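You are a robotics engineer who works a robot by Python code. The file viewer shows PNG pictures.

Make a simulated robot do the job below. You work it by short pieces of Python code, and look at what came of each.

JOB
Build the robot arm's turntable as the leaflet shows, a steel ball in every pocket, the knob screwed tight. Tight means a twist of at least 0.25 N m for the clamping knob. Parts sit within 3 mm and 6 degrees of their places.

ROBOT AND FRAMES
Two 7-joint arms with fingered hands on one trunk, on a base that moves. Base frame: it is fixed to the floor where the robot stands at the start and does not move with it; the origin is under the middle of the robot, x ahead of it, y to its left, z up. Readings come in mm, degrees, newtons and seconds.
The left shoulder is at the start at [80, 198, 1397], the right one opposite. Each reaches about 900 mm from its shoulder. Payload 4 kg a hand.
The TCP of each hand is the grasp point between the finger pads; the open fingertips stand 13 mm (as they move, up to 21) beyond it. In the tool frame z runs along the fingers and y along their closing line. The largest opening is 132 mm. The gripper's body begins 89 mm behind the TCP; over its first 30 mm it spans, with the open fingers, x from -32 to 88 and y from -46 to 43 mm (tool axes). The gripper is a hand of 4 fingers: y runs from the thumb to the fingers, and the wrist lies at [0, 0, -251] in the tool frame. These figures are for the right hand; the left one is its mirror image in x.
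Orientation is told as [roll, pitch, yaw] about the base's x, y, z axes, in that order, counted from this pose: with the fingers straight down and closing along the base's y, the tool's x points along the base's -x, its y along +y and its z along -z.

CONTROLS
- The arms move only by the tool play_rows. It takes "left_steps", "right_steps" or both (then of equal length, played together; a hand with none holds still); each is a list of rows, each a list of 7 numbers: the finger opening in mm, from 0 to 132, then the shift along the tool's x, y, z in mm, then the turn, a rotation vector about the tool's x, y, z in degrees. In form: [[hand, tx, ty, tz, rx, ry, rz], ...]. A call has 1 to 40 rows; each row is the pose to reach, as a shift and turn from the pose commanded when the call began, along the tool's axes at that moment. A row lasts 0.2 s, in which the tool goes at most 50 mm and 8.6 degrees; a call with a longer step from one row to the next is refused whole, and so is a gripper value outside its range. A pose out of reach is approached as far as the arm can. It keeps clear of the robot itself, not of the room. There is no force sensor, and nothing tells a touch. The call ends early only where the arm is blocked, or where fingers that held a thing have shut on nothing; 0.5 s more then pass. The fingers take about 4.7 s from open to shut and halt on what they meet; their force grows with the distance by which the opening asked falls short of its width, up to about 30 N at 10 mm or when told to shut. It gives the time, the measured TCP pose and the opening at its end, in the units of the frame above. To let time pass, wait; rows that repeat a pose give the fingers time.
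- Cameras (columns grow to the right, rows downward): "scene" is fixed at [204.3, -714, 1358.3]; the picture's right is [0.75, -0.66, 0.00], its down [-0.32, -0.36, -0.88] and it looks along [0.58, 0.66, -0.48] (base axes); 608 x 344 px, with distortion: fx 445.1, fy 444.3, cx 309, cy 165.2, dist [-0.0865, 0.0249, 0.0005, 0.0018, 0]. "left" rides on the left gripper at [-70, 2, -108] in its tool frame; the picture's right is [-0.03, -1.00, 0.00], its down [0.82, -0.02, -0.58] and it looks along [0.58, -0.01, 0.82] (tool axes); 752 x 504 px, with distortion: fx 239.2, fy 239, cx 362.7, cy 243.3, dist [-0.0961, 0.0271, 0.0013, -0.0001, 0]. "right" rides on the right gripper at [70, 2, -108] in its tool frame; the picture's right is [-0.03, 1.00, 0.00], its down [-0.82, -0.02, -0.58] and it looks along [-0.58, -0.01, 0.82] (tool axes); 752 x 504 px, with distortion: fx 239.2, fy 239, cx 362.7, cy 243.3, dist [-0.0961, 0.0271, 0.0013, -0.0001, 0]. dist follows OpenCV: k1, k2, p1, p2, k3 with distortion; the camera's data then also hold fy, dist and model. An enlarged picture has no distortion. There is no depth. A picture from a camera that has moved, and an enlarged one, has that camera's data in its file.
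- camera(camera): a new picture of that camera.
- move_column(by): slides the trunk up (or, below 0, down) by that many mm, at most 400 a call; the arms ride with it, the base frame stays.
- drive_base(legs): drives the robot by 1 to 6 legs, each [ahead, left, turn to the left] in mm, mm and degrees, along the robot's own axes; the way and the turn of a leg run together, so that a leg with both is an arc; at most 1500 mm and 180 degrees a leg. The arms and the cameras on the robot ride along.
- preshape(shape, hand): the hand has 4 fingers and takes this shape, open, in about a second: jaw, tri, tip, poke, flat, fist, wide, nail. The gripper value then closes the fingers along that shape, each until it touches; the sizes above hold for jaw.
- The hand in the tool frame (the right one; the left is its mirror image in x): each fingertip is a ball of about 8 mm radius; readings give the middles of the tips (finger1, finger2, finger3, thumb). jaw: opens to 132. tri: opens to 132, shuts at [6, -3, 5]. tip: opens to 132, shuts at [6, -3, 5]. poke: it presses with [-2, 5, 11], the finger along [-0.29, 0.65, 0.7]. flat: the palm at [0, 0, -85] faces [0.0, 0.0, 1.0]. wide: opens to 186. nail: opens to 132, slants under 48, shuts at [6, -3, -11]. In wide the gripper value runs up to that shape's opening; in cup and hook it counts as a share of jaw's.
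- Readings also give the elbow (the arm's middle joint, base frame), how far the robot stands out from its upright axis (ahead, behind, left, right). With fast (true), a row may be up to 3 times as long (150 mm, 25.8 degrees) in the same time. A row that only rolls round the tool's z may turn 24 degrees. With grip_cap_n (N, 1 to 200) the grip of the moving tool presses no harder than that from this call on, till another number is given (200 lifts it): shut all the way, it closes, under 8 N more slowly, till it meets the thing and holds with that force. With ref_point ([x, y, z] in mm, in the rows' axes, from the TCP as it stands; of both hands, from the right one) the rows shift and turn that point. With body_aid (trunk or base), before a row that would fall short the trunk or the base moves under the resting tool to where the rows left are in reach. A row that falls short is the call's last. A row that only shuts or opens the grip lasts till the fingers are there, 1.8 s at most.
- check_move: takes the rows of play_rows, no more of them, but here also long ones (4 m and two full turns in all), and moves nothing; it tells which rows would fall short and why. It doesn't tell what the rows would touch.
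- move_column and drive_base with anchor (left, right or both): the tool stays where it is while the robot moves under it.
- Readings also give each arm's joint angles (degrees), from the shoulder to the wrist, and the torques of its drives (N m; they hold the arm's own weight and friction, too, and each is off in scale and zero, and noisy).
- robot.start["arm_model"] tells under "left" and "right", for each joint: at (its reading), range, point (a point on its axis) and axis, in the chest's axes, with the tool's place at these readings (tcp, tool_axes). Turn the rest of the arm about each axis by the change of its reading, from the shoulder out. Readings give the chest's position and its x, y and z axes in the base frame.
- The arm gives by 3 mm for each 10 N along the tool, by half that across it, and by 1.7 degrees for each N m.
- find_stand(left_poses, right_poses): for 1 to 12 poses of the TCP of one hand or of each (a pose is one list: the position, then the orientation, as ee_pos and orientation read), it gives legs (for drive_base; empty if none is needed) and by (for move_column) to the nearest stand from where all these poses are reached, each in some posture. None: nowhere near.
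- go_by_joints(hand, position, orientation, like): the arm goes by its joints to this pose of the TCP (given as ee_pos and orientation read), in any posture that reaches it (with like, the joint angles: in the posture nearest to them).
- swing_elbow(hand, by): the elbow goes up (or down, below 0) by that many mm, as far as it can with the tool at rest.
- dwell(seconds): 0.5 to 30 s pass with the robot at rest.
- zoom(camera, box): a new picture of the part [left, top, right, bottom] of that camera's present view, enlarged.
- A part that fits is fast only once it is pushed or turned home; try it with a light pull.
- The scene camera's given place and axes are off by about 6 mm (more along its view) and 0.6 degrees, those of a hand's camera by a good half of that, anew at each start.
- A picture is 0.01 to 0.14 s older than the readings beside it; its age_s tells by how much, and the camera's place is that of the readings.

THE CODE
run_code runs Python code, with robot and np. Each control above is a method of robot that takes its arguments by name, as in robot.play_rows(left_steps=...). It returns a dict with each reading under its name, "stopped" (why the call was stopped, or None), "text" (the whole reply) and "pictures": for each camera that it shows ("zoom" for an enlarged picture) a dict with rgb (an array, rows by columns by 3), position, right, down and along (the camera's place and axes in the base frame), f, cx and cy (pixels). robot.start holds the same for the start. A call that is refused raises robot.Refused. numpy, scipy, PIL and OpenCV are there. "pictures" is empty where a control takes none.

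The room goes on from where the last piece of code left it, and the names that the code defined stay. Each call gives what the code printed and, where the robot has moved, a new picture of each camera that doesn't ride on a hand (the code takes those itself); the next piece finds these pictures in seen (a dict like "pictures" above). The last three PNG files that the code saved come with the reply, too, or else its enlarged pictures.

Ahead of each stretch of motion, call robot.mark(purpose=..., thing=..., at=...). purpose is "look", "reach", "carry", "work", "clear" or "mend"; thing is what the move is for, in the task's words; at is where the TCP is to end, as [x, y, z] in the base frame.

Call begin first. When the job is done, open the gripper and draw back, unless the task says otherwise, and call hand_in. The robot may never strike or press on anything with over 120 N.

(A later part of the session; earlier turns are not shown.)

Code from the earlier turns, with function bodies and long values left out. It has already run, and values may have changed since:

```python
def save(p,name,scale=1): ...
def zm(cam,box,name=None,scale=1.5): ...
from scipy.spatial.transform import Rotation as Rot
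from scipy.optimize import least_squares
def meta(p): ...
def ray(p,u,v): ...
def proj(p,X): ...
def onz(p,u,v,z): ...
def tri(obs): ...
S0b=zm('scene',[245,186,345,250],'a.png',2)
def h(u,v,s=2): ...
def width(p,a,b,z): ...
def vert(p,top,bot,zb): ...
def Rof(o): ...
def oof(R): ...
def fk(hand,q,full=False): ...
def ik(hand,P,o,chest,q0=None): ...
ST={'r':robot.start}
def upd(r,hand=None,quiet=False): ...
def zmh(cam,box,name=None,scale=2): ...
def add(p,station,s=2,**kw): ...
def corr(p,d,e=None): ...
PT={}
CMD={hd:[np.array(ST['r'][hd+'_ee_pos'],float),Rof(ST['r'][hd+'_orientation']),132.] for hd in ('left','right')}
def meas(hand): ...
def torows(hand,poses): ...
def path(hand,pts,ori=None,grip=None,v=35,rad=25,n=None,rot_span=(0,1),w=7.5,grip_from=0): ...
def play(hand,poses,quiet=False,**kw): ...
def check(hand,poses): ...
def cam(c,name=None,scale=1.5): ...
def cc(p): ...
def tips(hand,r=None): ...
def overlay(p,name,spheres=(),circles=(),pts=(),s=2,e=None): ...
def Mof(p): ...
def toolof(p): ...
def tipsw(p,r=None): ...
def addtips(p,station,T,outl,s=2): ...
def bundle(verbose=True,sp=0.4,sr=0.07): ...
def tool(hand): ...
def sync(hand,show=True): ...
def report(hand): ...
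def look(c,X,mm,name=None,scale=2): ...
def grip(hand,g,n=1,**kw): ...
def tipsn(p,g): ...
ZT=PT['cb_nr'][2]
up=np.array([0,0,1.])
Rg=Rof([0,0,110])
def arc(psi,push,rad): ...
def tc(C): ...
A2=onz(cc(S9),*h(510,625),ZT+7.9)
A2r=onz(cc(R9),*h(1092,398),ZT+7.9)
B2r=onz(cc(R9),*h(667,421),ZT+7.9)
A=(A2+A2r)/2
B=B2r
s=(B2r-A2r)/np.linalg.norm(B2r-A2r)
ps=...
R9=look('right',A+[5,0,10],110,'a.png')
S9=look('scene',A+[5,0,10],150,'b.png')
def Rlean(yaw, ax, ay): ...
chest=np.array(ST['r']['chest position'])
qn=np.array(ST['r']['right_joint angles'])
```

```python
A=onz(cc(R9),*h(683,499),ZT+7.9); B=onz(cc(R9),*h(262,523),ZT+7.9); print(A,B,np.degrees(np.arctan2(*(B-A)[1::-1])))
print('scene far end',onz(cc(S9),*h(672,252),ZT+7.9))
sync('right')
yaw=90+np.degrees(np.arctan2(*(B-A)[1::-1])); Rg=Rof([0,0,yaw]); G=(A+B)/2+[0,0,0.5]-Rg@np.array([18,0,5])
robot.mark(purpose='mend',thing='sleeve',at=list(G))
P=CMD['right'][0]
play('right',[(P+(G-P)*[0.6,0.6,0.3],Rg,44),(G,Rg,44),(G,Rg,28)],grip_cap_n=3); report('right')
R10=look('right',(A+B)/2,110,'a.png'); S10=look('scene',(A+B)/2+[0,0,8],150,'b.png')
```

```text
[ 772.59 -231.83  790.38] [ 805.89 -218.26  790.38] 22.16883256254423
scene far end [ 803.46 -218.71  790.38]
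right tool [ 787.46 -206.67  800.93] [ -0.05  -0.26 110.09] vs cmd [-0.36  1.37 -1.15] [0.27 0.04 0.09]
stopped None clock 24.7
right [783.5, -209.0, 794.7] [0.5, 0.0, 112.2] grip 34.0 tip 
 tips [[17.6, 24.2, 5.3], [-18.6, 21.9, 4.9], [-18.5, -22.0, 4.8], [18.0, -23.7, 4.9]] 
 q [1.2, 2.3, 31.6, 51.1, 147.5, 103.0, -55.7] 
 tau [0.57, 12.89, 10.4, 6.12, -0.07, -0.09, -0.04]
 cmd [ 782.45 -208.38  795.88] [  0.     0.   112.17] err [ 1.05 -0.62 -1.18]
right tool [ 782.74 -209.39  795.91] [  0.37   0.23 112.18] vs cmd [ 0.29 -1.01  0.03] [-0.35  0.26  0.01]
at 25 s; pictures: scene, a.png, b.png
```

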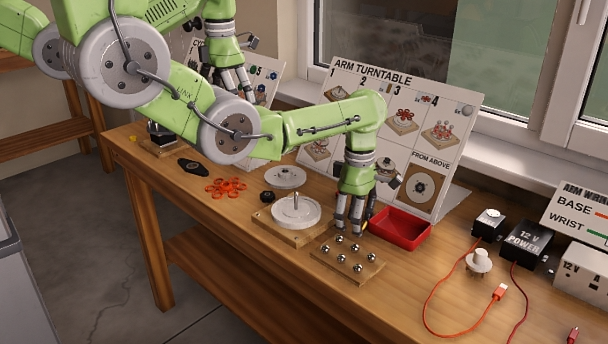

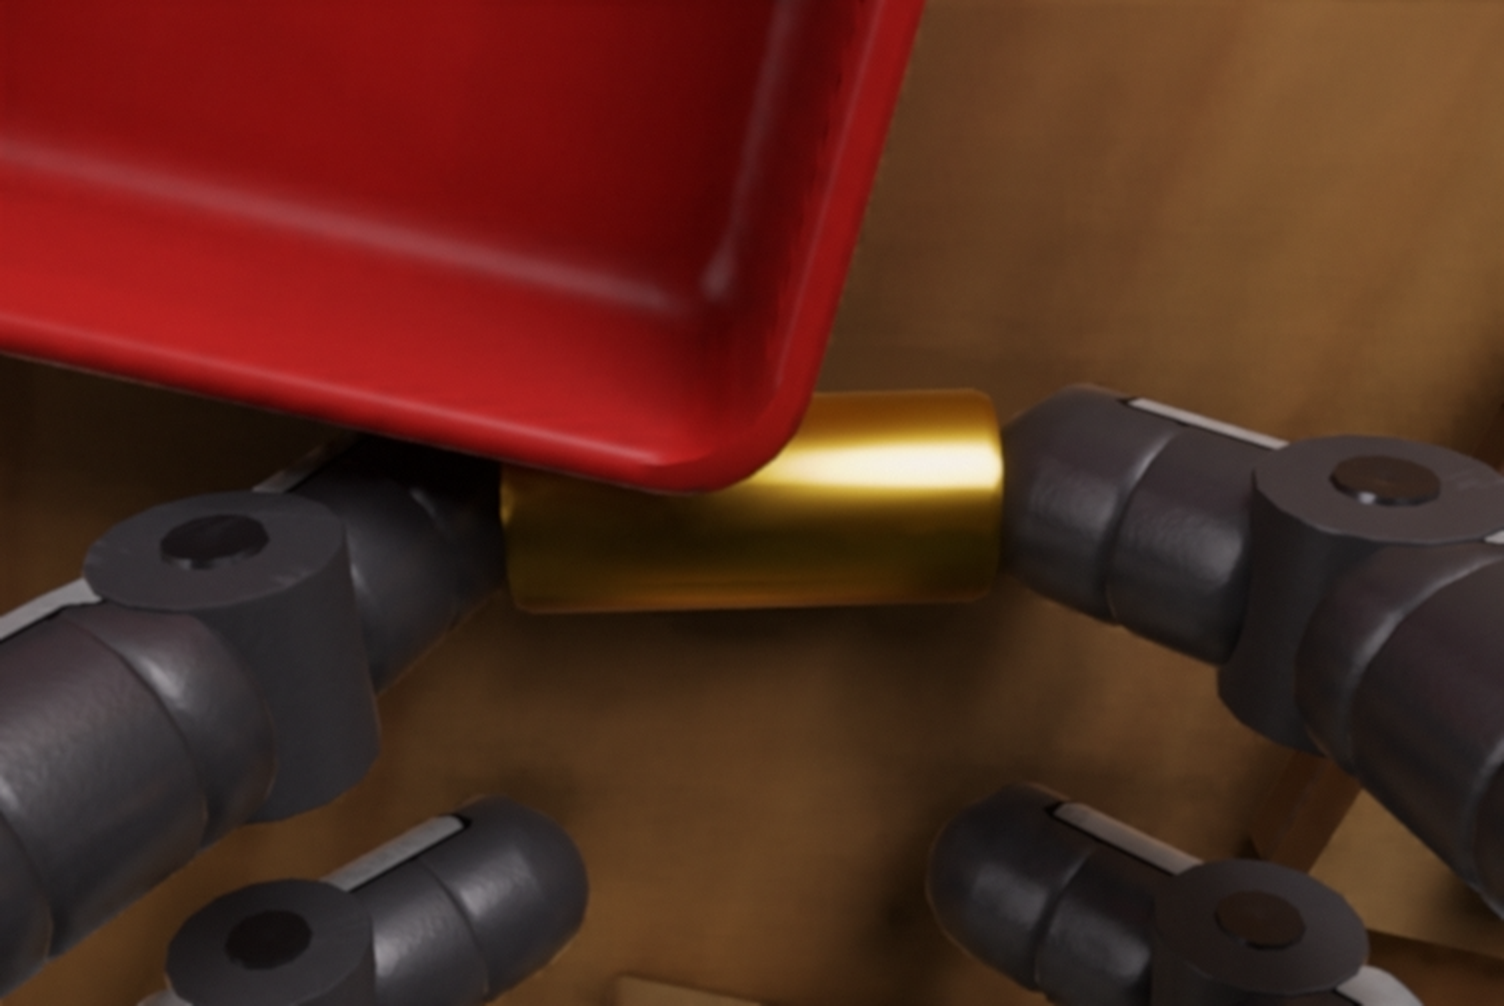

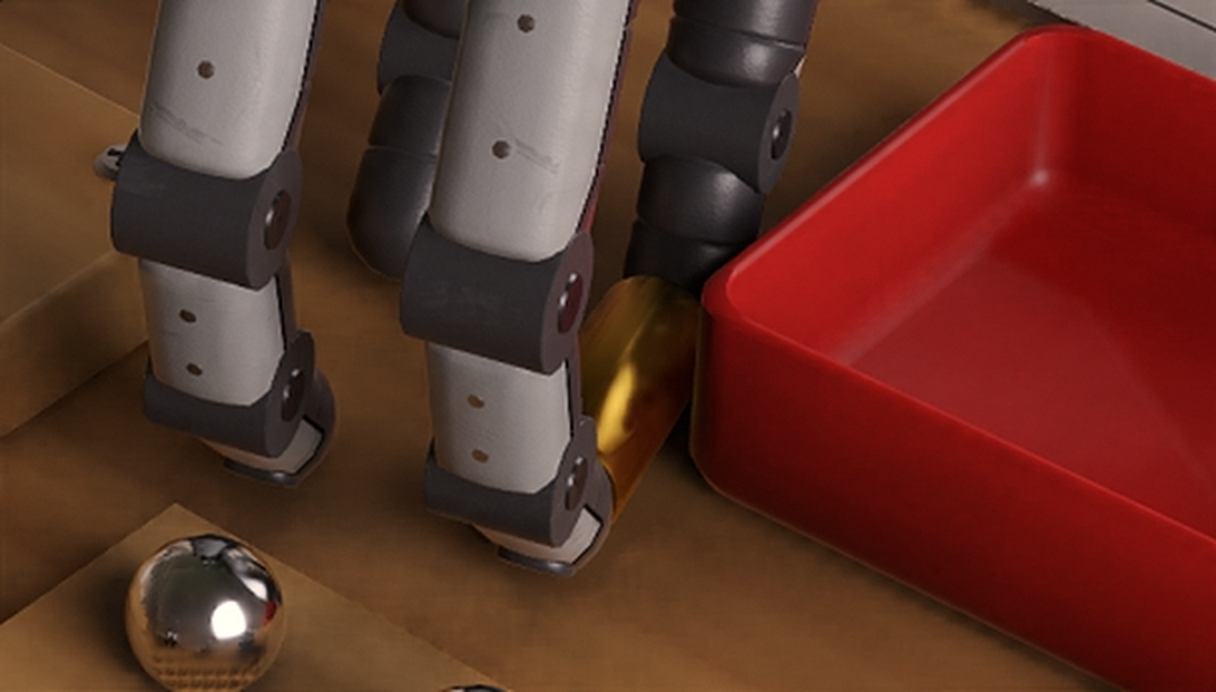

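```python
tw=PT['c_nl']-PT['c_nr']; tw[2]=0; tw/=np.linalg.norm(tw); uw=np.array([tw[1],-tw[0],0]); E=PT['c_fr']+11*tw; print(E,uw)
yw=90+np.degrees(np.arctan2(uw[1],uw[0]))
Rt=Rlean(yw,-20,-17); e=Rt[:,1]; nn=np.cross(tw,e); nn*=np.sign(nn[2])
C=E-9.5*e+8.9*nn; G=C-Rt@np.array([18,0,5]); print(C,G,e,nn)
P=CMD['right'][0]
robot.mark(purpose='mend',thing='sleeve',at=list(G))
ps=path('right',[P+[0,4,34],G+[0,-3,16],G],ori=Rt,n=11,rad=18,rot_span=(0.15,0.85))
for Pp,Rr,g in ps: print([ (Pp+Rr@np.array(t)).round(0) for t in ([18,24,5],[-18,22,5],[18,-24,5])])
check('right',ps); play('right',ps); report('right')
R11=look('right',C,110,'a.png'); S11=look('scene',C,150,'b.png'); L11=look('left',C,120,'c.png'); print(tipsn(R11,32))
```

```text
[ 779.27 -157.9   799.32] [1.   0.09 0.  ]
[ 791.19 -156.84  804.44] [ 793.22 -140.85  813.87] [-0.94 -0.08  0.34] [0.34 0.03 0.94]
[array([ 767., -234.,  793.]), array([ 755., -200.,  793.]), array([ 811., -216.,  793.])]
[array([ 767., -233.,  800.]), array([ 755., -199.,  800.]), array([ 811., -215.,  800.])]
[array([ 767., -232.,  810.]), array([ 755., -197.,  810.]), array([ 811., -214.,  809.])]
[array([ 765., -225.,  821.]), array([ 756., -190.,  823.]), array([ 811., -210.,  817.])]
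[array([ 766., -212.,  826.]), array([ 759., -176.,  830.]), array([ 812., -200.,  819.])]
[array([ 766., -196.,  826.]), array([ 763., -161.,  833.]), array([ 812., -187.,  817.])]
[array([ 767., -181.,  827.]), array([ 766., -146.,  835.]), array([ 813., -175.,  815.])]
[array([ 768., -168.,  827.]), array([ 770., -133.,  836.]), array([ 813., -164.,  811.])]
[array([ 769., -161.,  821.]), array([ 771., -126.,  831.]), array([ 814., -157.,  805.])]
[array([ 769., -159.,  815.]), array([ 771., -125.,  824.]), array([ 814., -155.,  799.])]
[array([ 769., -159.,  813.]), array([ 771., -124.,  822.]), array([ 814., -155.,  796.])]
every row is in reach
right fingertips at the last pose, as now bent (base frame): [[770.0, -160.0, 812.0], [772.0, -125.0, 821.0], [813.0, -122.0, 806.0], [815.0, -156.0, 795.0]]
stopped None clock 27.3
right [793.6, -141.3, 812.9] [21.1, -15.5, 89.3] grip 30.2 tip 
 tips [[18.2, 23.8, 4.0], [-18.2, 18.0, 3.7], [-18.1, -18.5, 4.6], [16.7, -23.1, 5.1]] 
 q [0.7, 40.7, 6.5, 22.2, 158.4, 110.9, -41.5] 
 tau [0.51, 18.13, 10.64, 5.36, 0.15, 0.44, -0.06]
 cmd [ 793.22 -140.85  813.87] [ 20.84 -15.95  89.11] err [ 0.38 -0.45 -0.97]
right tool [ 794.22 -142.98  812.49] [ 21.   -15.46  89.24] vs cmd [ 1.01 -2.13 -1.38] [-0.48  0.16  0.17]
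[[ 769.78 -161.06  811.48]
 [ 770.24 -126.36  821.08]
 [ 815.11 -122.37  804.5 ]
 [ 814.65 -157.07  794.91]]
at 27 s; pictures: scene, a.png, b.png, c.png
```

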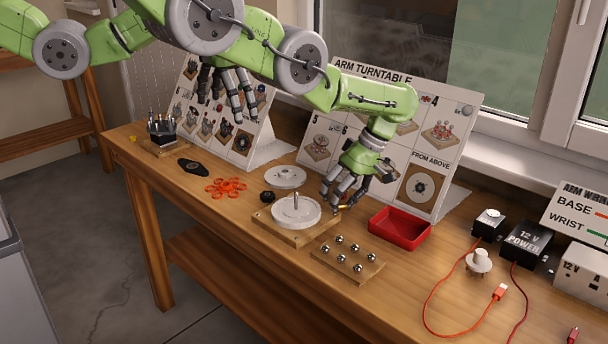

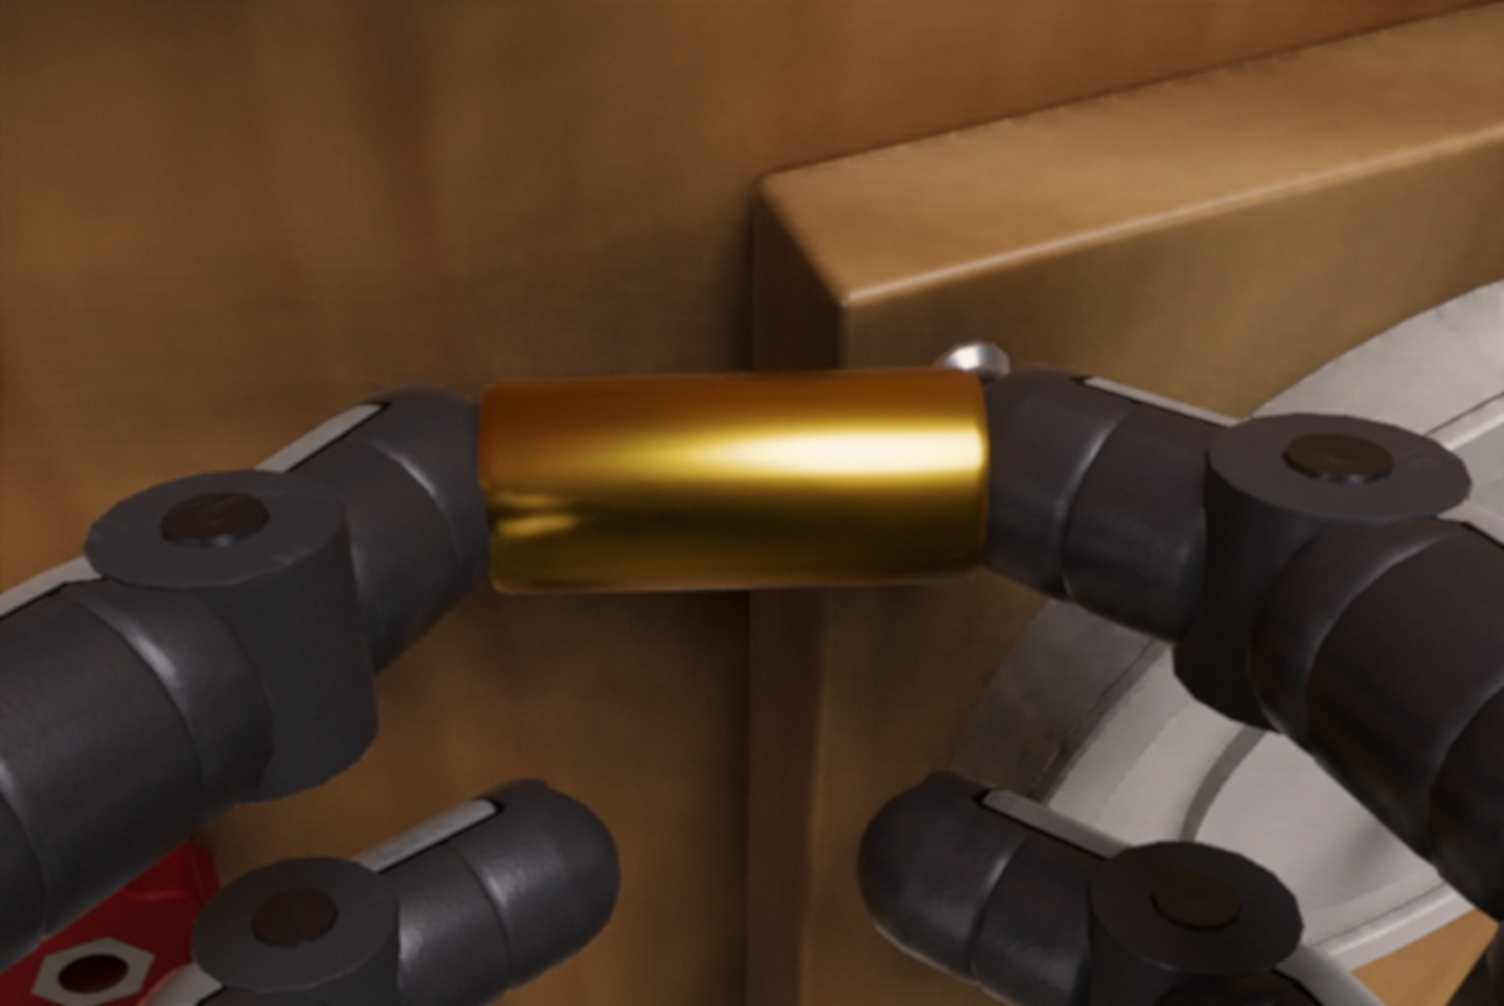

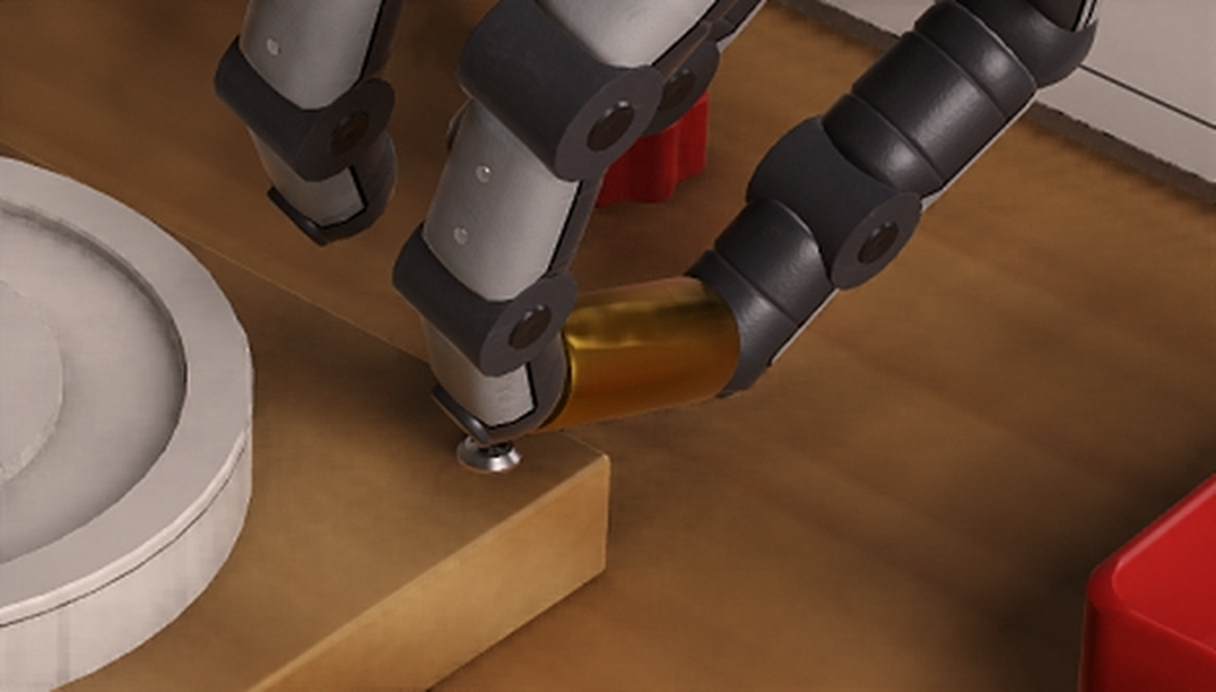

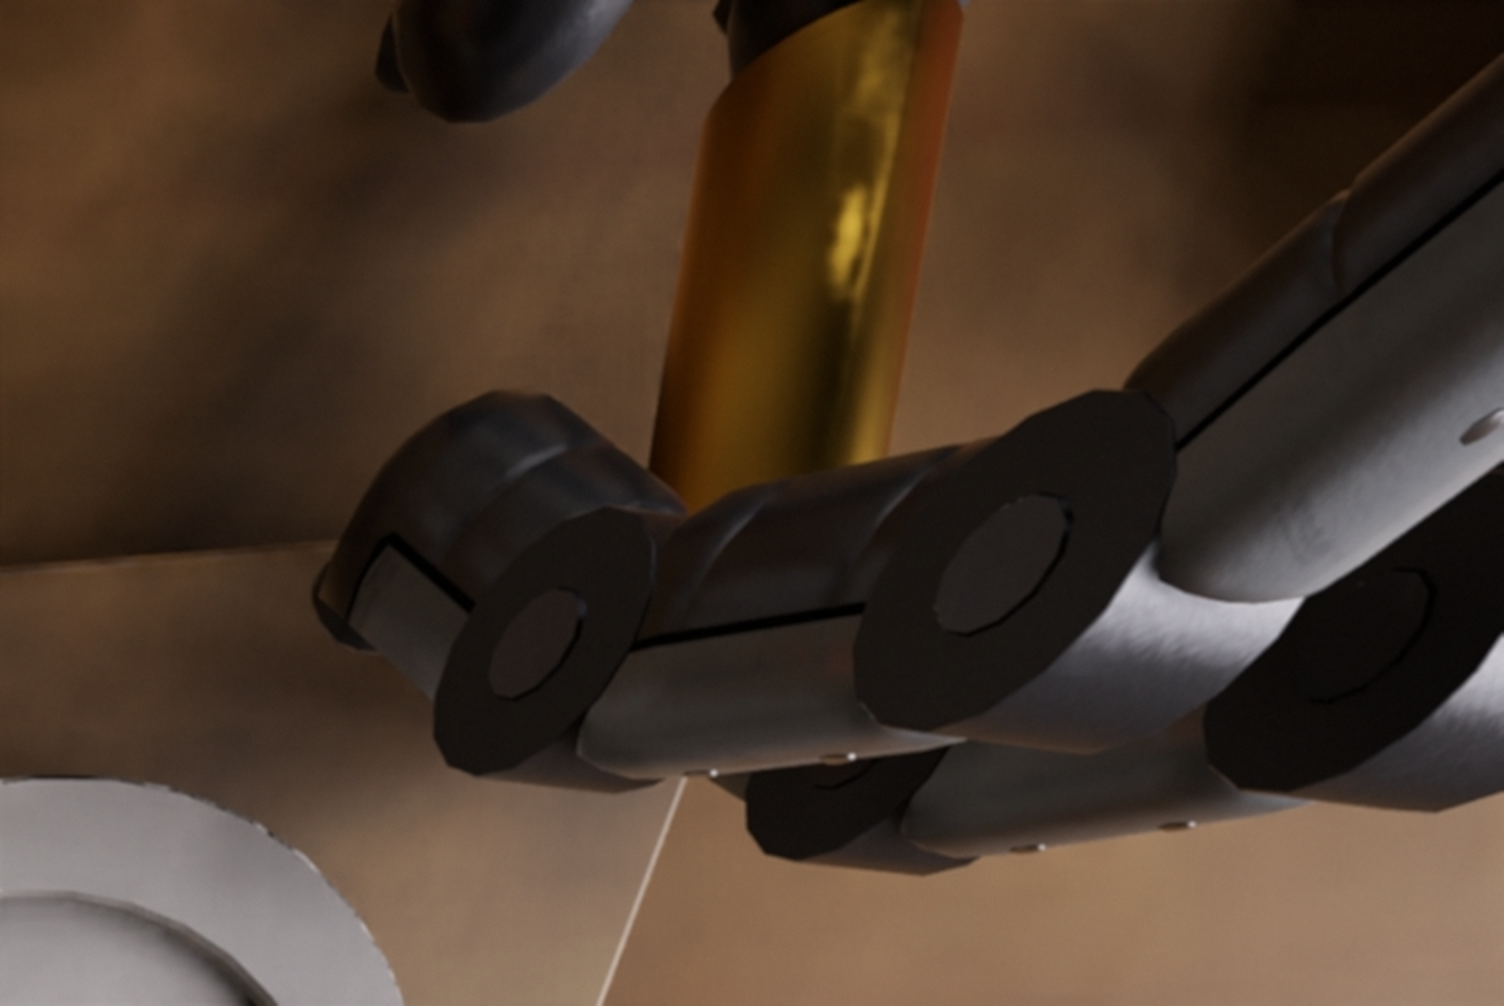

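```python
grip('right',43); report('right')
R11=look('right',C,110,'a.png'); S11=look('scene',C,150,'b.png'); print(tipsn(R11,43))
```

```text
stopped None clock 28.7
right [793.8, -141.3, 813.1] [20.9, -15.4, 89.3] grip 43.6 tip 
 tips [[18.0, 29.7, 5.3], [-18.1, 29.4, 5.1], [-17.4, -29.0, 4.8], [18.3, -29.5, 4.6]] 
 q [0.7, 40.6, 6.6, 22.3, 158.4, 110.9, -41.5] 
 tau [0.51, 18.56, 10.18, 5.06, 0.18, 0.36, -0.04]
 cmd [ 793.22 -140.85  813.87] [ 20.84 -15.95  89.11] err [ 0.58 -0.45 -0.77]
right tool [ 794.41 -143.01  812.63] [ 20.93 -15.45  89.27] vs cmd [ 1.19 -2.16 -1.25] [-0.5   0.09  0.18]
[[ 764.83 -161.54  813.49]
 [ 765.27 -126.84  823.07]
 [ 820.45 -121.94  802.76]
 [ 820.   -156.64  793.17]]
at 29 s; pictures: scene, a.png, b.png
```

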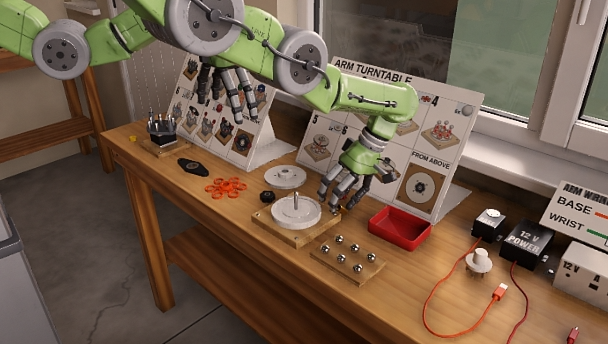

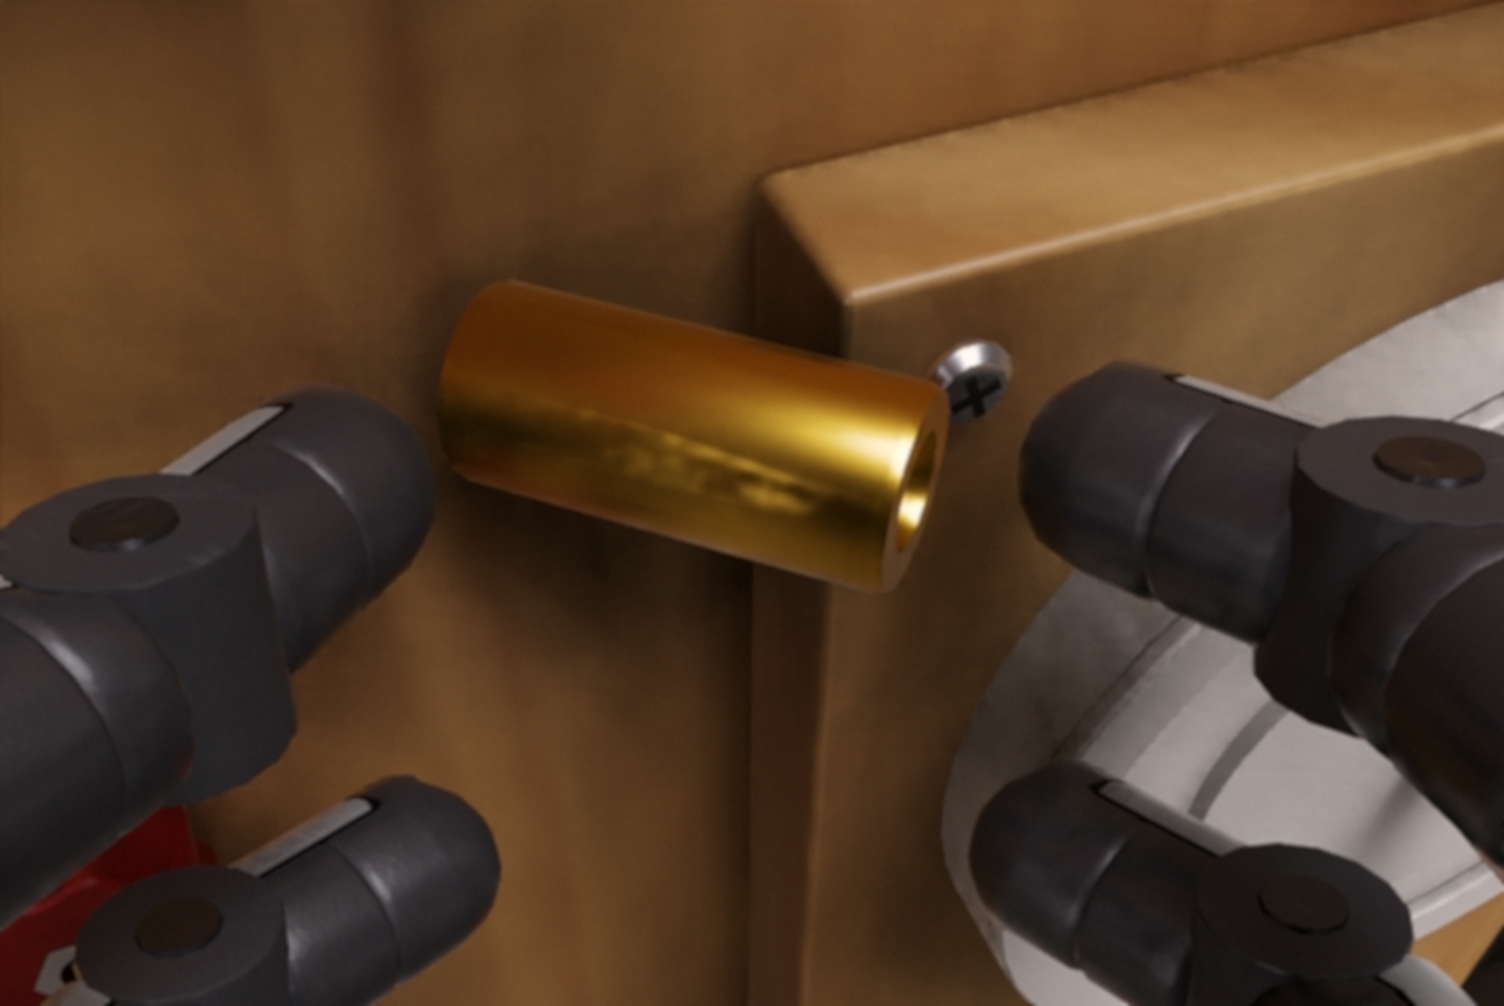

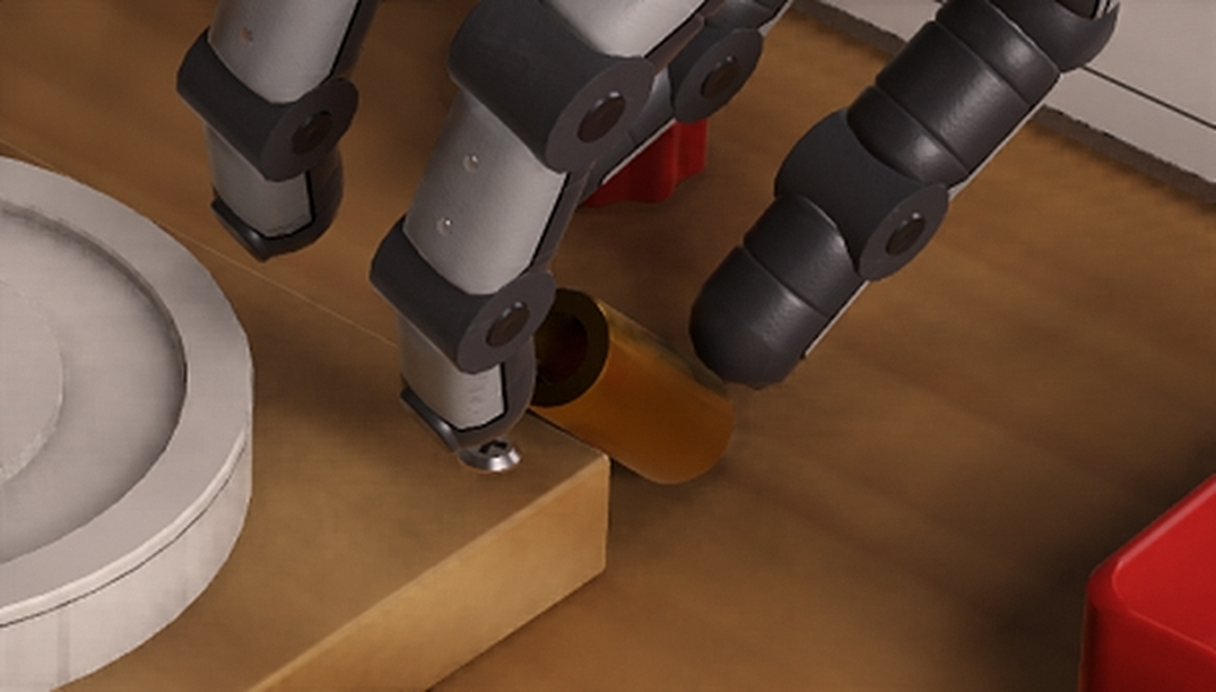

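```python
def fitcyl(sides,ends,C0,e0,R=7.9,L=36):
    a=np.cross(e0,[0.3,0.9,0.1]); a/=np.linalg.norm(a); b=np.cross(e0,a)
    def un(x):
        e=e0+x[3]*a+x[4]*b; return x[:3],e/np.linalg.norm(e)
    def f(x):
        C,e=un(x); r=[]
        for p,pts in sides:
            for q in pts:
                o,d=ray(p,*h(*q)); m=np.cross(d,e); m/=np.linalg.norm(m); r.append(abs((C-o)@m)-R)
        for p,sg,rad,pts in ends:
            Ce=C+sg*L/2*e
            for q in pts:
                o,d=ray(p,*h(*q)); a1=np.cross(e,d); a1/=np.linalg.norm(a1); b1=np.cross(e,a1); th=np.linspace(0,2*np.pi,721)
                X=Ce+rad*(np.outer(np.cos(th),a1)+np.outer(np.sin(th),b1)); dm=np.linalg.norm(np.cross(X-o,d),axis=1).min()
                Y=o+d*((Ce-o)@e)/(d@e); r.append(dm*np.sign(np.linalg.norm(Y-Ce)-rad))
        return np.array(r)
    s_=least_squares(f,np.r_[C0,0,0],diff_step=None); print('res',s_.fun); return un(s_.x)
def anchor(p,marks):
    # shift the hand camera so that known fixed points fall where they are seen
    q=cc(p)
    def f(x):
        q2=dict(q); q2['position']=q['position']+x
        return np.r_[np.concatenate([(proj(q2,PT[k] if isinstance(k,str) else k)-h(*uv))*(((PT[k] if isinstance(k,str) else np.array(k))-q['position'])@q['along'])/p['f']/0.15 for k,uv in marks]),x/0.7]
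    x=least_squares(f,np.zeros(3)).x; q=dict(q); q['position']=q['position']+x; print('anchor shift',x); return q,x
qa,dx=anchor(R11,[('c_fr',(846,303)),('s_fr',(976,396))])
Cs,es=fitcyl([(qa,[(530,284),(700,322),(920,378),(470,482),(650,533),(860,588)]),(cc(S11),[(600,299),(680,350),(560,425),(645,478)])],
 [(qa,1,7.9,[(949,420),(930,520),(900,470)]),(qa,-1,7.9,[(440,410),(455,335)]),(cc(S11),1,7.9,[(608,335),(590,382),(555,406)]),(cc(S11),-1,7.9,[(733,425),(715,465),(680,484)])],C,e)
print(Cs,es,'phi',np.degrees(np.arcsin(es[2])),'yaw off',np.degrees(np.arctan2(es@tw,-es@uw)))
def W(X): X=np.array(X)-PT['c_fr']; return np.array([X@uw,X@tw,X[2]+PT['c_fr'][2]-ZT])
ns=up-es*es[2]; ns/=np.linalg.norm(ns)
print('top',W(Cs+18*es),'foot',W(Cs-18*es),'foot low',W(Cs-18*es-7.9*ns),'foot up',W(Cs-18*es+7.9*ns),'thumb',W(tipsn(R11,43)[3]+dx))
```

```text
anchor shift [-1.39  1.04  0.92]
res [ 0.22  0.52  0.41  0.1   0.03 -0.37  0.25  0.26 -0.16  0.02 -0.33 -0.07  0.5  -0.17 -0.06 -0.26 -0.52 -0.25 -0.23 -0.15 -0.15]
[ 791.82 -158.84  799.11] [-0.72 -0.06  0.69] phi 43.82269944769535 yaw off 0.25736658173531796
top [-0.56  9.01 29.09] foot [25.41  8.89  4.16] foot low [19.94  8.92 -1.54] foot up [30.88  8.87  9.86] thumb [39.4   9.81 11.61]
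at 29 s; pictures: none, as the robot has not moved
```

```python
PIN=PT['pin'].copy()
ZR=onz(cc(S0b),*h(619,246),815); o,d=ray(cc(S0b),*h(619,246)); t=np.dot(PIN[:2]-o[:2],d[:2])/np.dot(d[:2],d[:2]); ZR=(o+t*d)[2]; print('race top',ZR)
def sd(X):
    r=np.linalg.norm(X[:2]-PIN[:2])-53.5; z=X[2]-ZR; d1=np.hypot(max(r,0),max(z,0))+min(max(r,z),0)
    w=W(X); q=np.array([w[0],-w[1],w[2]-16.9]); d2=np.linalg.norm(np.maximum(q,0))+min(q.max(),0)
    return min(d1,d2)
def clear(P,R,g):
    w=g/2+8; m=1e9
    for sx in (18,-18):
        for sy in (1,-1):
            for t,r in [([sx,sy*w,5],8),([sx+5.5,sy*(w+4.5),11.5],0),([sx-5.5,sy*(w+4.5),11.5],0),([sx,sy*(w+6),-4],8),([sx,sy*(w+12.6),-13],11)]:
                m=min(m,sd(P+R@np.array(t))-r)
    return m
Tt=PT['c_fr']+24.3*uw+9*tw; Tt[2]=ZT+9.8
qn=np.array(ST['r']['right_joint angles']); out=[]
for y_ in (65,75,85,95,105):
  for ax in (-20,-23,-26):
    for ay in (0,-6,-12,-17,-21):
      for g in (28,33,43):
        R_=Rlean(y_,ax,ay); P_=Tt-R_@np.array([18,-g/2-8,5]); c=clear(P_,R_,g); f1=W(P_+R_@np.array([18,g/2+8,5]))
        c1=np.hypot(f1[0]+2,f1[1]-9)-15.5
        if c>1.2 and c1>1:
            q,e_=ik('right',P_,oof(R_),chest,qn)
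            if e_<0.5: out.append((y_,ax,ay,g,round(c,1),round(c1,1),q.round(0)))
for o_ in out: print(o_)
```

```text
race top 813.9652864133183
(65, -20, 0, 33, np.float64(1.7), np.float64(11.3), array([ -3.,  32.,  13.,  28., 153., 111.,  -9.]))
(65, -20, -6, 33, np.float64(1.7), np.float64(11.3), array([ -0.,  27.,  15.,  34., 157., 113., -12.]))
(65, -20, -12, 33, np.float64(1.7), np.float64(11.3), array([  2.,  23.,  16.,  39., 162., 113., -14.]))
(65, -20, -17, 33, np.float64(1.7), np.float64(11.3), array([  5.,  33., -11.,  61., 164., 116., -16.]))
(65, -23, 0, 28, np.float64(2.1), np.float64(6.6), array([ -2.,  43.,   4.,  21., 156., 107.,  -9.]))
(65, -23, 0, 33, np.float64(4.0), np.float64(10.4), array([ -2.,  41.,   6.,  22., 155., 109.,  -9.]))
(65, -23, -6, 28, np.float64(2.1), np.float64(6.6), array([  0.,  35.,  10.,  27., 159., 111., -12.]))
(65, -23, -6, 33, np.float64(4.0), np.float64(10.4), array([  0.,  33.,  11.,  28., 159., 112., -12.]))
(65, -23, -12, 28, np.float64(2.1), np.float64(6.6), array([  3.,  30.,  13.,  32., 163., 112., -14.]))
(65, -23, -12, 33, np.float64(4.0), np.float64(10.4), array([  3.,  28.,  14.,  33., 163., 112., -14.]))
(65, -26, -6, 28, np.float64(4.2), np.float64(5.8), array([  1.,  45.,   1.,  20., 162., 107., -12.]))
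(65, -26, -6, 33, np.float64(5.9), np.float64(9.5), array([  1.,  43.,   4.,  21., 161., 109., -12.]))
(65, -26, -12, 28, np.float64(4.2), np.float64(5.8), array([  3.,  39.,   1.,  32., 164., 112., -15.]))
(65, -26, -12, 33, np.float64(5.9), np.float64(9.5), array([  3.,  36.,   7.,  29., 164., 112., -15.]))
(75, -20, 0, 33, np.float64(1.4), np.float64(7.7), array([ -4.,  33.,  13.,  27., 150., 112., -18.]))
(75, -20, -6, 33, np.float64(1.7), np.float64(7.7), array([ -2.,  29.,  15.,  31., 154., 113., -21.]))
(75, -20, -12, 33, np.float64(1.7), np.float64(7.7), array([  1.,  27.,  15.,  34., 159., 114., -23.]))
(75, -20, -17, 33, np.float64(1.7), np.float64(7.7), array([  4.,  25.,  15.,  36., 163., 114., -25.]))
(75, -23, 0, 28, np.float64(2.1), np.float64(2.7), array([ -4.,  46.,   1.,  19., 153., 107., -17.]))
(75, -23, 0, 33, np.float64(3.0), np.float64(6.8), array([ -4.,  43.,   5.,  20., 152., 109., -18.]))
(75, -23, -6, 28, np.float64(2.1), np.float64(2.7), array([ -1.,  38.,   8.,  24., 156., 110., -20.]))
(75, -23, -6, 33, np.float64(4.0), np.float64(6.8), array([ -1.,  37.,  10.,  25., 156., 112., -21.]))
(75, -23, -12, 28, np.float64(2.1), np.float64(2.7), array([  2.,  34.,  10.,  27., 161., 112., -23.]))
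(75, -23, -12, 33, np.float64(4.0), np.float64(6.8), array([  2.,  33.,  12.,  28., 160., 113., -23.]))
(75, -23, -17, 28, np.float64(2.1), np.float64(2.7), array([  4.,  33.,   9.,  31., 164., 113., -25.]))
(75, -23, -17, 33, np.float64(4.0), np.float64(6.8), array([  4.,  31.,  12.,  30., 164., 113., -25.]))
(75, -26, -6, 33, np.float64(5.9), np.float64(5.8), array([ -1.,  53.,  -8.,  18., 159., 105., -19.]))
(75, -26, -12, 28, np.float64(4.2), np.float64(1.9), array([  2.,  46.,  -0.,  20., 163., 107., -23.]))
(75, -26, -12, 33, np.float64(6.4), np.float64(5.8), array([  2.,  43.,   3.,  21., 162., 109., -23.]))
(75, -26, -17, 33, np.float64(6.4), np.float64(5.8), array([  4.,  42.,  -4.,  32., 164., 114., -26.]))
(85, -20, -21, 33, np.float64(1.7), np.float64(5.2), array([  5.,  30.,  13.,  31., 163., 114., -36.]))
(85, -20, -21, 43, np.float64(1.2), np.float64(14.4), array([  5.,  27.,  15.,  33., 162., 116., -37.]))
(85, -23, -17, 33, np.float64(2.9), np.float64(4.3), array([  3.,  37.,   8.,  24., 161., 112., -34.]))
(85, -23, -17, 43, np.float64(2.0), np.float64(13.3), array([  3.,  34.,  12.,  27., 160., 115., -35.]))
(85, -23, -21, 33, np.float64(4.0), np.float64(4.3), array([  5.,  38.,   6.,  27., 164., 113., -36.]))
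(85, -23, -21, 43, np.float64(2.0), np.float64(13.3), array([  5.,  34.,  11.,  27., 163., 115., -36.]))
(85, -26, -12, 43, np.float64(2.9), np.float64(12.0), array([  0.,  46.,   1.,  19., 158., 111., -31.]))
(85, -26, -17, 43, np.float64(3.6), np.float64(12.0), array([  3.,  45.,   1.,  19., 162., 111., -34.]))
(85, -26, -21, 43, np.float64(3.8), np.float64(12.0), array([  5.,  46.,  -5.,  25., 164., 113., -36.]))
(95, -20, -21, 43, np.float64(2.6), np.float64(13.6), array([  3.,  33.,  12.,  27., 159., 116., -46.]))
(95, -23, -17, 43, np.float64(3.1), np.float64(12.5), array([  1.,  40.,   7.,  21., 157., 114., -43.]))
(95, -23, -21, 33, np.float64(3.3), np.float64(3.3), array([  3.,  50.,  -5.,  18., 163., 108., -43.]))
(95, -23, -21, 43, np.float64(5.2), np.float64(12.5), array([  3.,  42.,   4.,  20., 161., 113., -44.]))
(105, -20, -21, 43, np.float64(2.6), np.float64(14.4), array([  2.,  39.,   8.,  21., 157., 114., -53.]))
(105, -23, -17, 43, np.float64(3.1), np.float64(13.3), array([ -0.,  48.,  -1.,  18., 155., 111., -50.]))
at 29 s; pictures: none, as the robot has not moved
```

```python
Pc,Rc,_=CMD['right']; tt=np.array([18,-29.5,5]); Tc=Pc+Rc@tt; Tm=tipsn(R11,43)[3]+dx
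Rn=Rlean(93,-22.5,-18); rv=Rot.from_matrix(Rc.T@Rn).as_rotvec()
def thumb_to(u_,t_,h_,f):
    X=PT['c_fr']+u_*uw+t_*tw; X[2]=ZT+h_; R_=Rc@Rot.from_rotvec(rv*f).as_matrix(); return (X+(Tc-Tm)-R_@tt,R_,43)
ps=[thumb_to(39,9.4,12.6,0.2),thumb_to(37.3,9.1,12.3,0.45),thumb_to(35.3,9,11.7,0.7),thumb_to(33.3,9,11,0.9),thumb_to(31.8,9,10.5,1)]
robot.mark(purpose='mend',thing='sleeve',at=list(thumb_to(24,9,10,1)[0]))
check('right',ps); play('right',ps); report('right')
R11=look('right',C,110,'a.png'); S11=look('scene',C,150,'b.png'); print(W(tipsn(R11,43)[3]+dx))
```

```text
every row is in reach
right fingertips at the last pose, as now bent (base frame): [[757.0, -160.0, 815.0], [761.0, -126.0, 825.0], [814.0, -123.0, 803.0], [813.0, -157.0, 792.0]]
stopped None clock 30.8
right [787.7, -142.8, 813.1] [23.4, -16.3, 86.0] grip 43.1 tip 
 tips [[18.0, 29.7, 5.3], [-18.1, 29.4, 5.1], [-17.4, -29.0, 4.8], [18.0, -28.9, 4.8]] 
 q [1.7, 42.9, 4.2, 20.4, 159.7, 111.0, -40.3] 
 tau [0.7, 18.45, 10.42, 5.26, 0.13, 0.48, -0.08]
 cmd [ 787.21 -141.54  814.05] [ 23.53 -16.59  85.91] err [ 0.49 -1.26 -0.95]
right tool [ 786.51 -141.91  812.45] [ 23.44 -16.22  85.94] vs cmd [-0.7  -0.38 -1.61] [-0.37 -0.06  0.  ]
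[30.08 10.9  10.18]
at 31 s; pictures: scene, a.png, b.png
```

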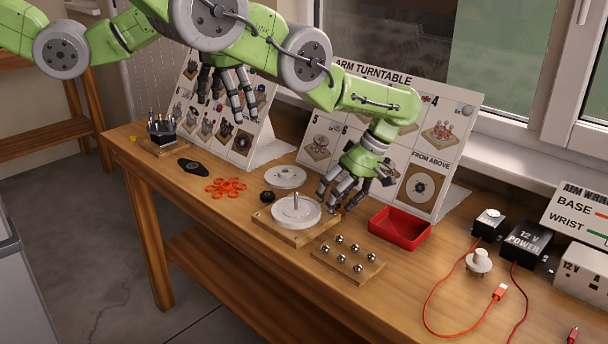

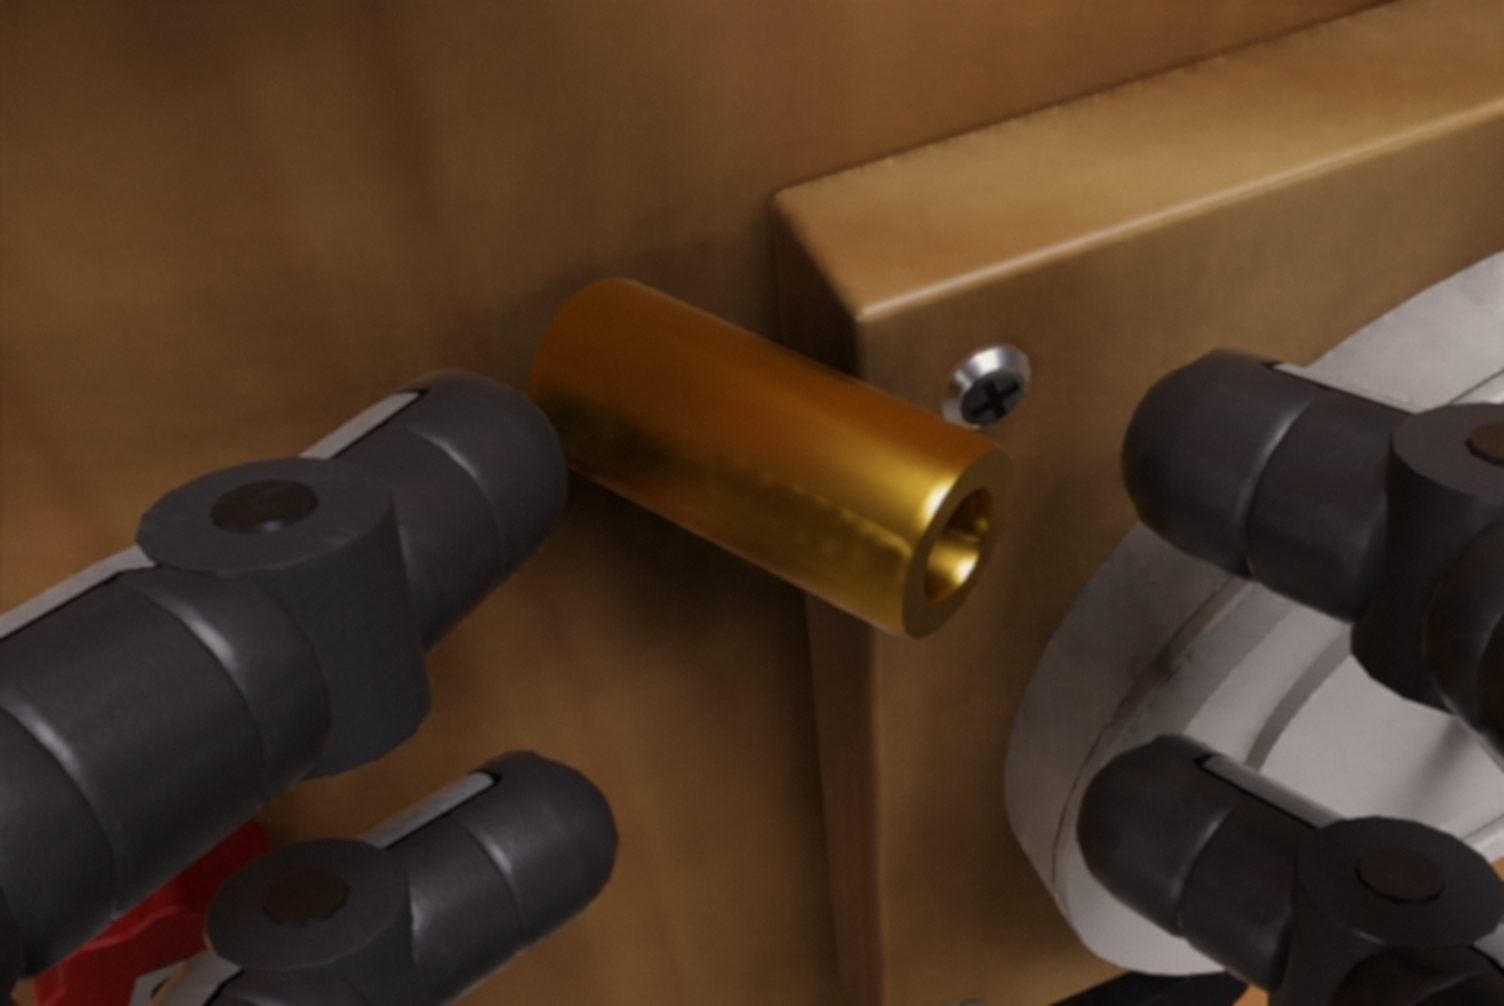

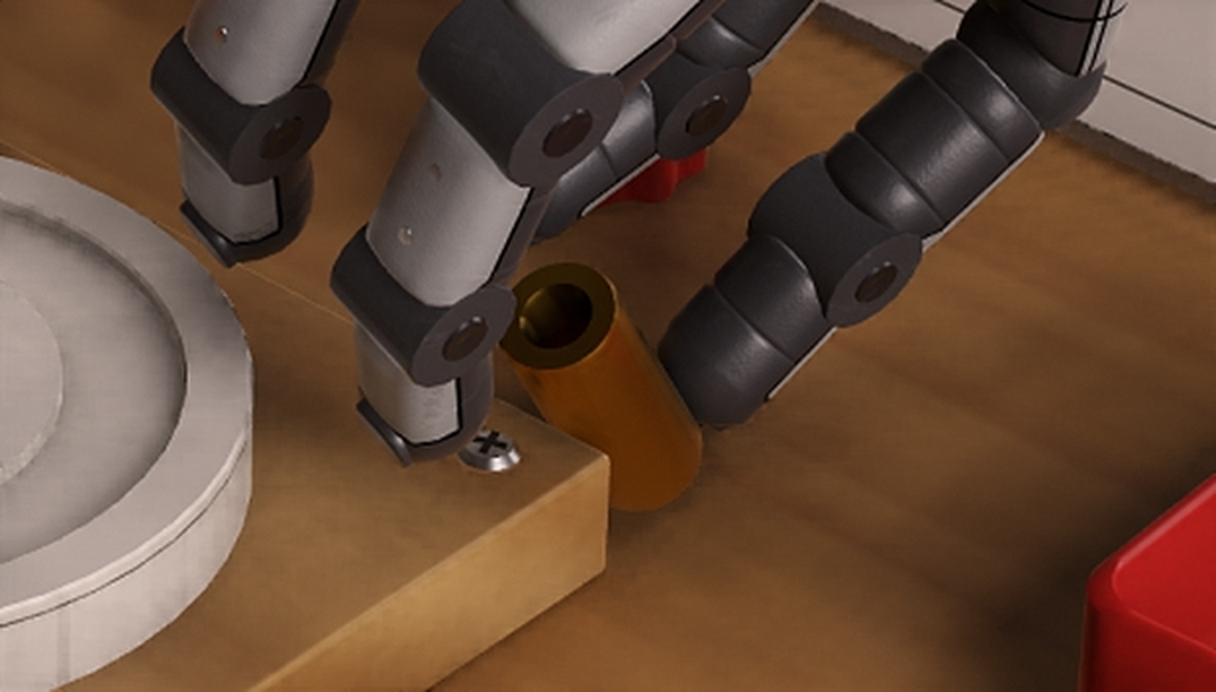

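```python
qa,dx2=anchor(R11,[('c_fr',(862,321)),('s_fr',(993,402))])
Cs,es=fitcyl([(qa,[(640,283),(800,355),(990,443),(600,486),(750,560),(900,635)]),(cc(S11),[(615,292),(690,412),(520,383),(555,430)])],
 [(qa,1,7.9,[(1015,480),(985,570),(915,560)]),(qa,-1,7.9,[(535,360),(560,310)]),(cc(S11),1,7.9,[(570,263),(616,305),(550,368)]),(cc(S11),-1,7.9,[(701,450),(680,495),(640,512)])],Cs,es)
print(Cs,es,'phi',np.degrees(np.arcsin(es[2])),'yaw off',np.degrees(np.arctan2(es@tw,-es@uw)))
ns=up-es*es[2]; ns/=np.linalg.norm(ns)
print('top',W(Cs+18*es),'foot',W(Cs-18*es),'foot low',W(Cs-18*es-7.9*ns),'foot up',W(Cs-18*es+7.9*ns),'thumb',W(tipsn(R11,43)[3]+dx2))
```

```text
anchor shift [-0.39 -0.33 -0.2 ]
res [ 0.26  0.17 -0.09 -0.1  -0.32 -0.45 -0.06  0.28  0.15 -0.44 -0.45 -0.63  0.07 -0.36 -0.17 -0.18 -0.13 -0.6  -0.27 -0.22 -0.33]
[ 788.4  -159.28  800.52] [-0.51 -0.04  0.86] phi 59.01456471841396 yaw off 0.5278304307780597
top [-0.29  8.9  33.46] foot [18.24  8.73  2.6 ] foot low [11.47  8.79 -1.47] foot up [25.02  8.67  6.67] thumb [30.96  9.45  9.06]
at 31 s; pictures: none, as the robot has not moved
```

```python
P,R,g=CMD['right']; d=-6.8*uw-0.7*tw+0.7*up
play('right',[(P+d*f,R,g) for f in (0.2,0.45,0.7,0.9,1)]); report('right')
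R11=look('right',C,110,'a.png'); S11=look('scene',C,150,'b.png')
```

```text
stopped None clock 32.1
right [782.3, -143.1, 813.8] [23.4, -16.2, 86.0] grip 43.1 tip 
 tips [[18.0, 29.7, 5.3], [-18.1, 29.4, 5.1], [-17.4, -29.0, 4.8], [18.0, -28.9, 4.8]] 
 q [1.8, 37.0, 10.1, 23.1, 157.8, 114.7, -41.6] 
 tau [0.72, 17.79, 10.3, 5.1, 0.12, 0.47, -0.08]
 cmd [ 780.5  -142.84  814.75] [ 23.53 -16.59  85.91] err [ 1.8  -0.26 -0.95]
right tool [ 780.34 -144.85  815.57] [ 23.48 -16.22  85.83] vs cmd [-0.17 -2.01  0.82] [-0.37 -0.03 -0.1 ]
at 32 s; pictures: scene, a.png, b.png
```

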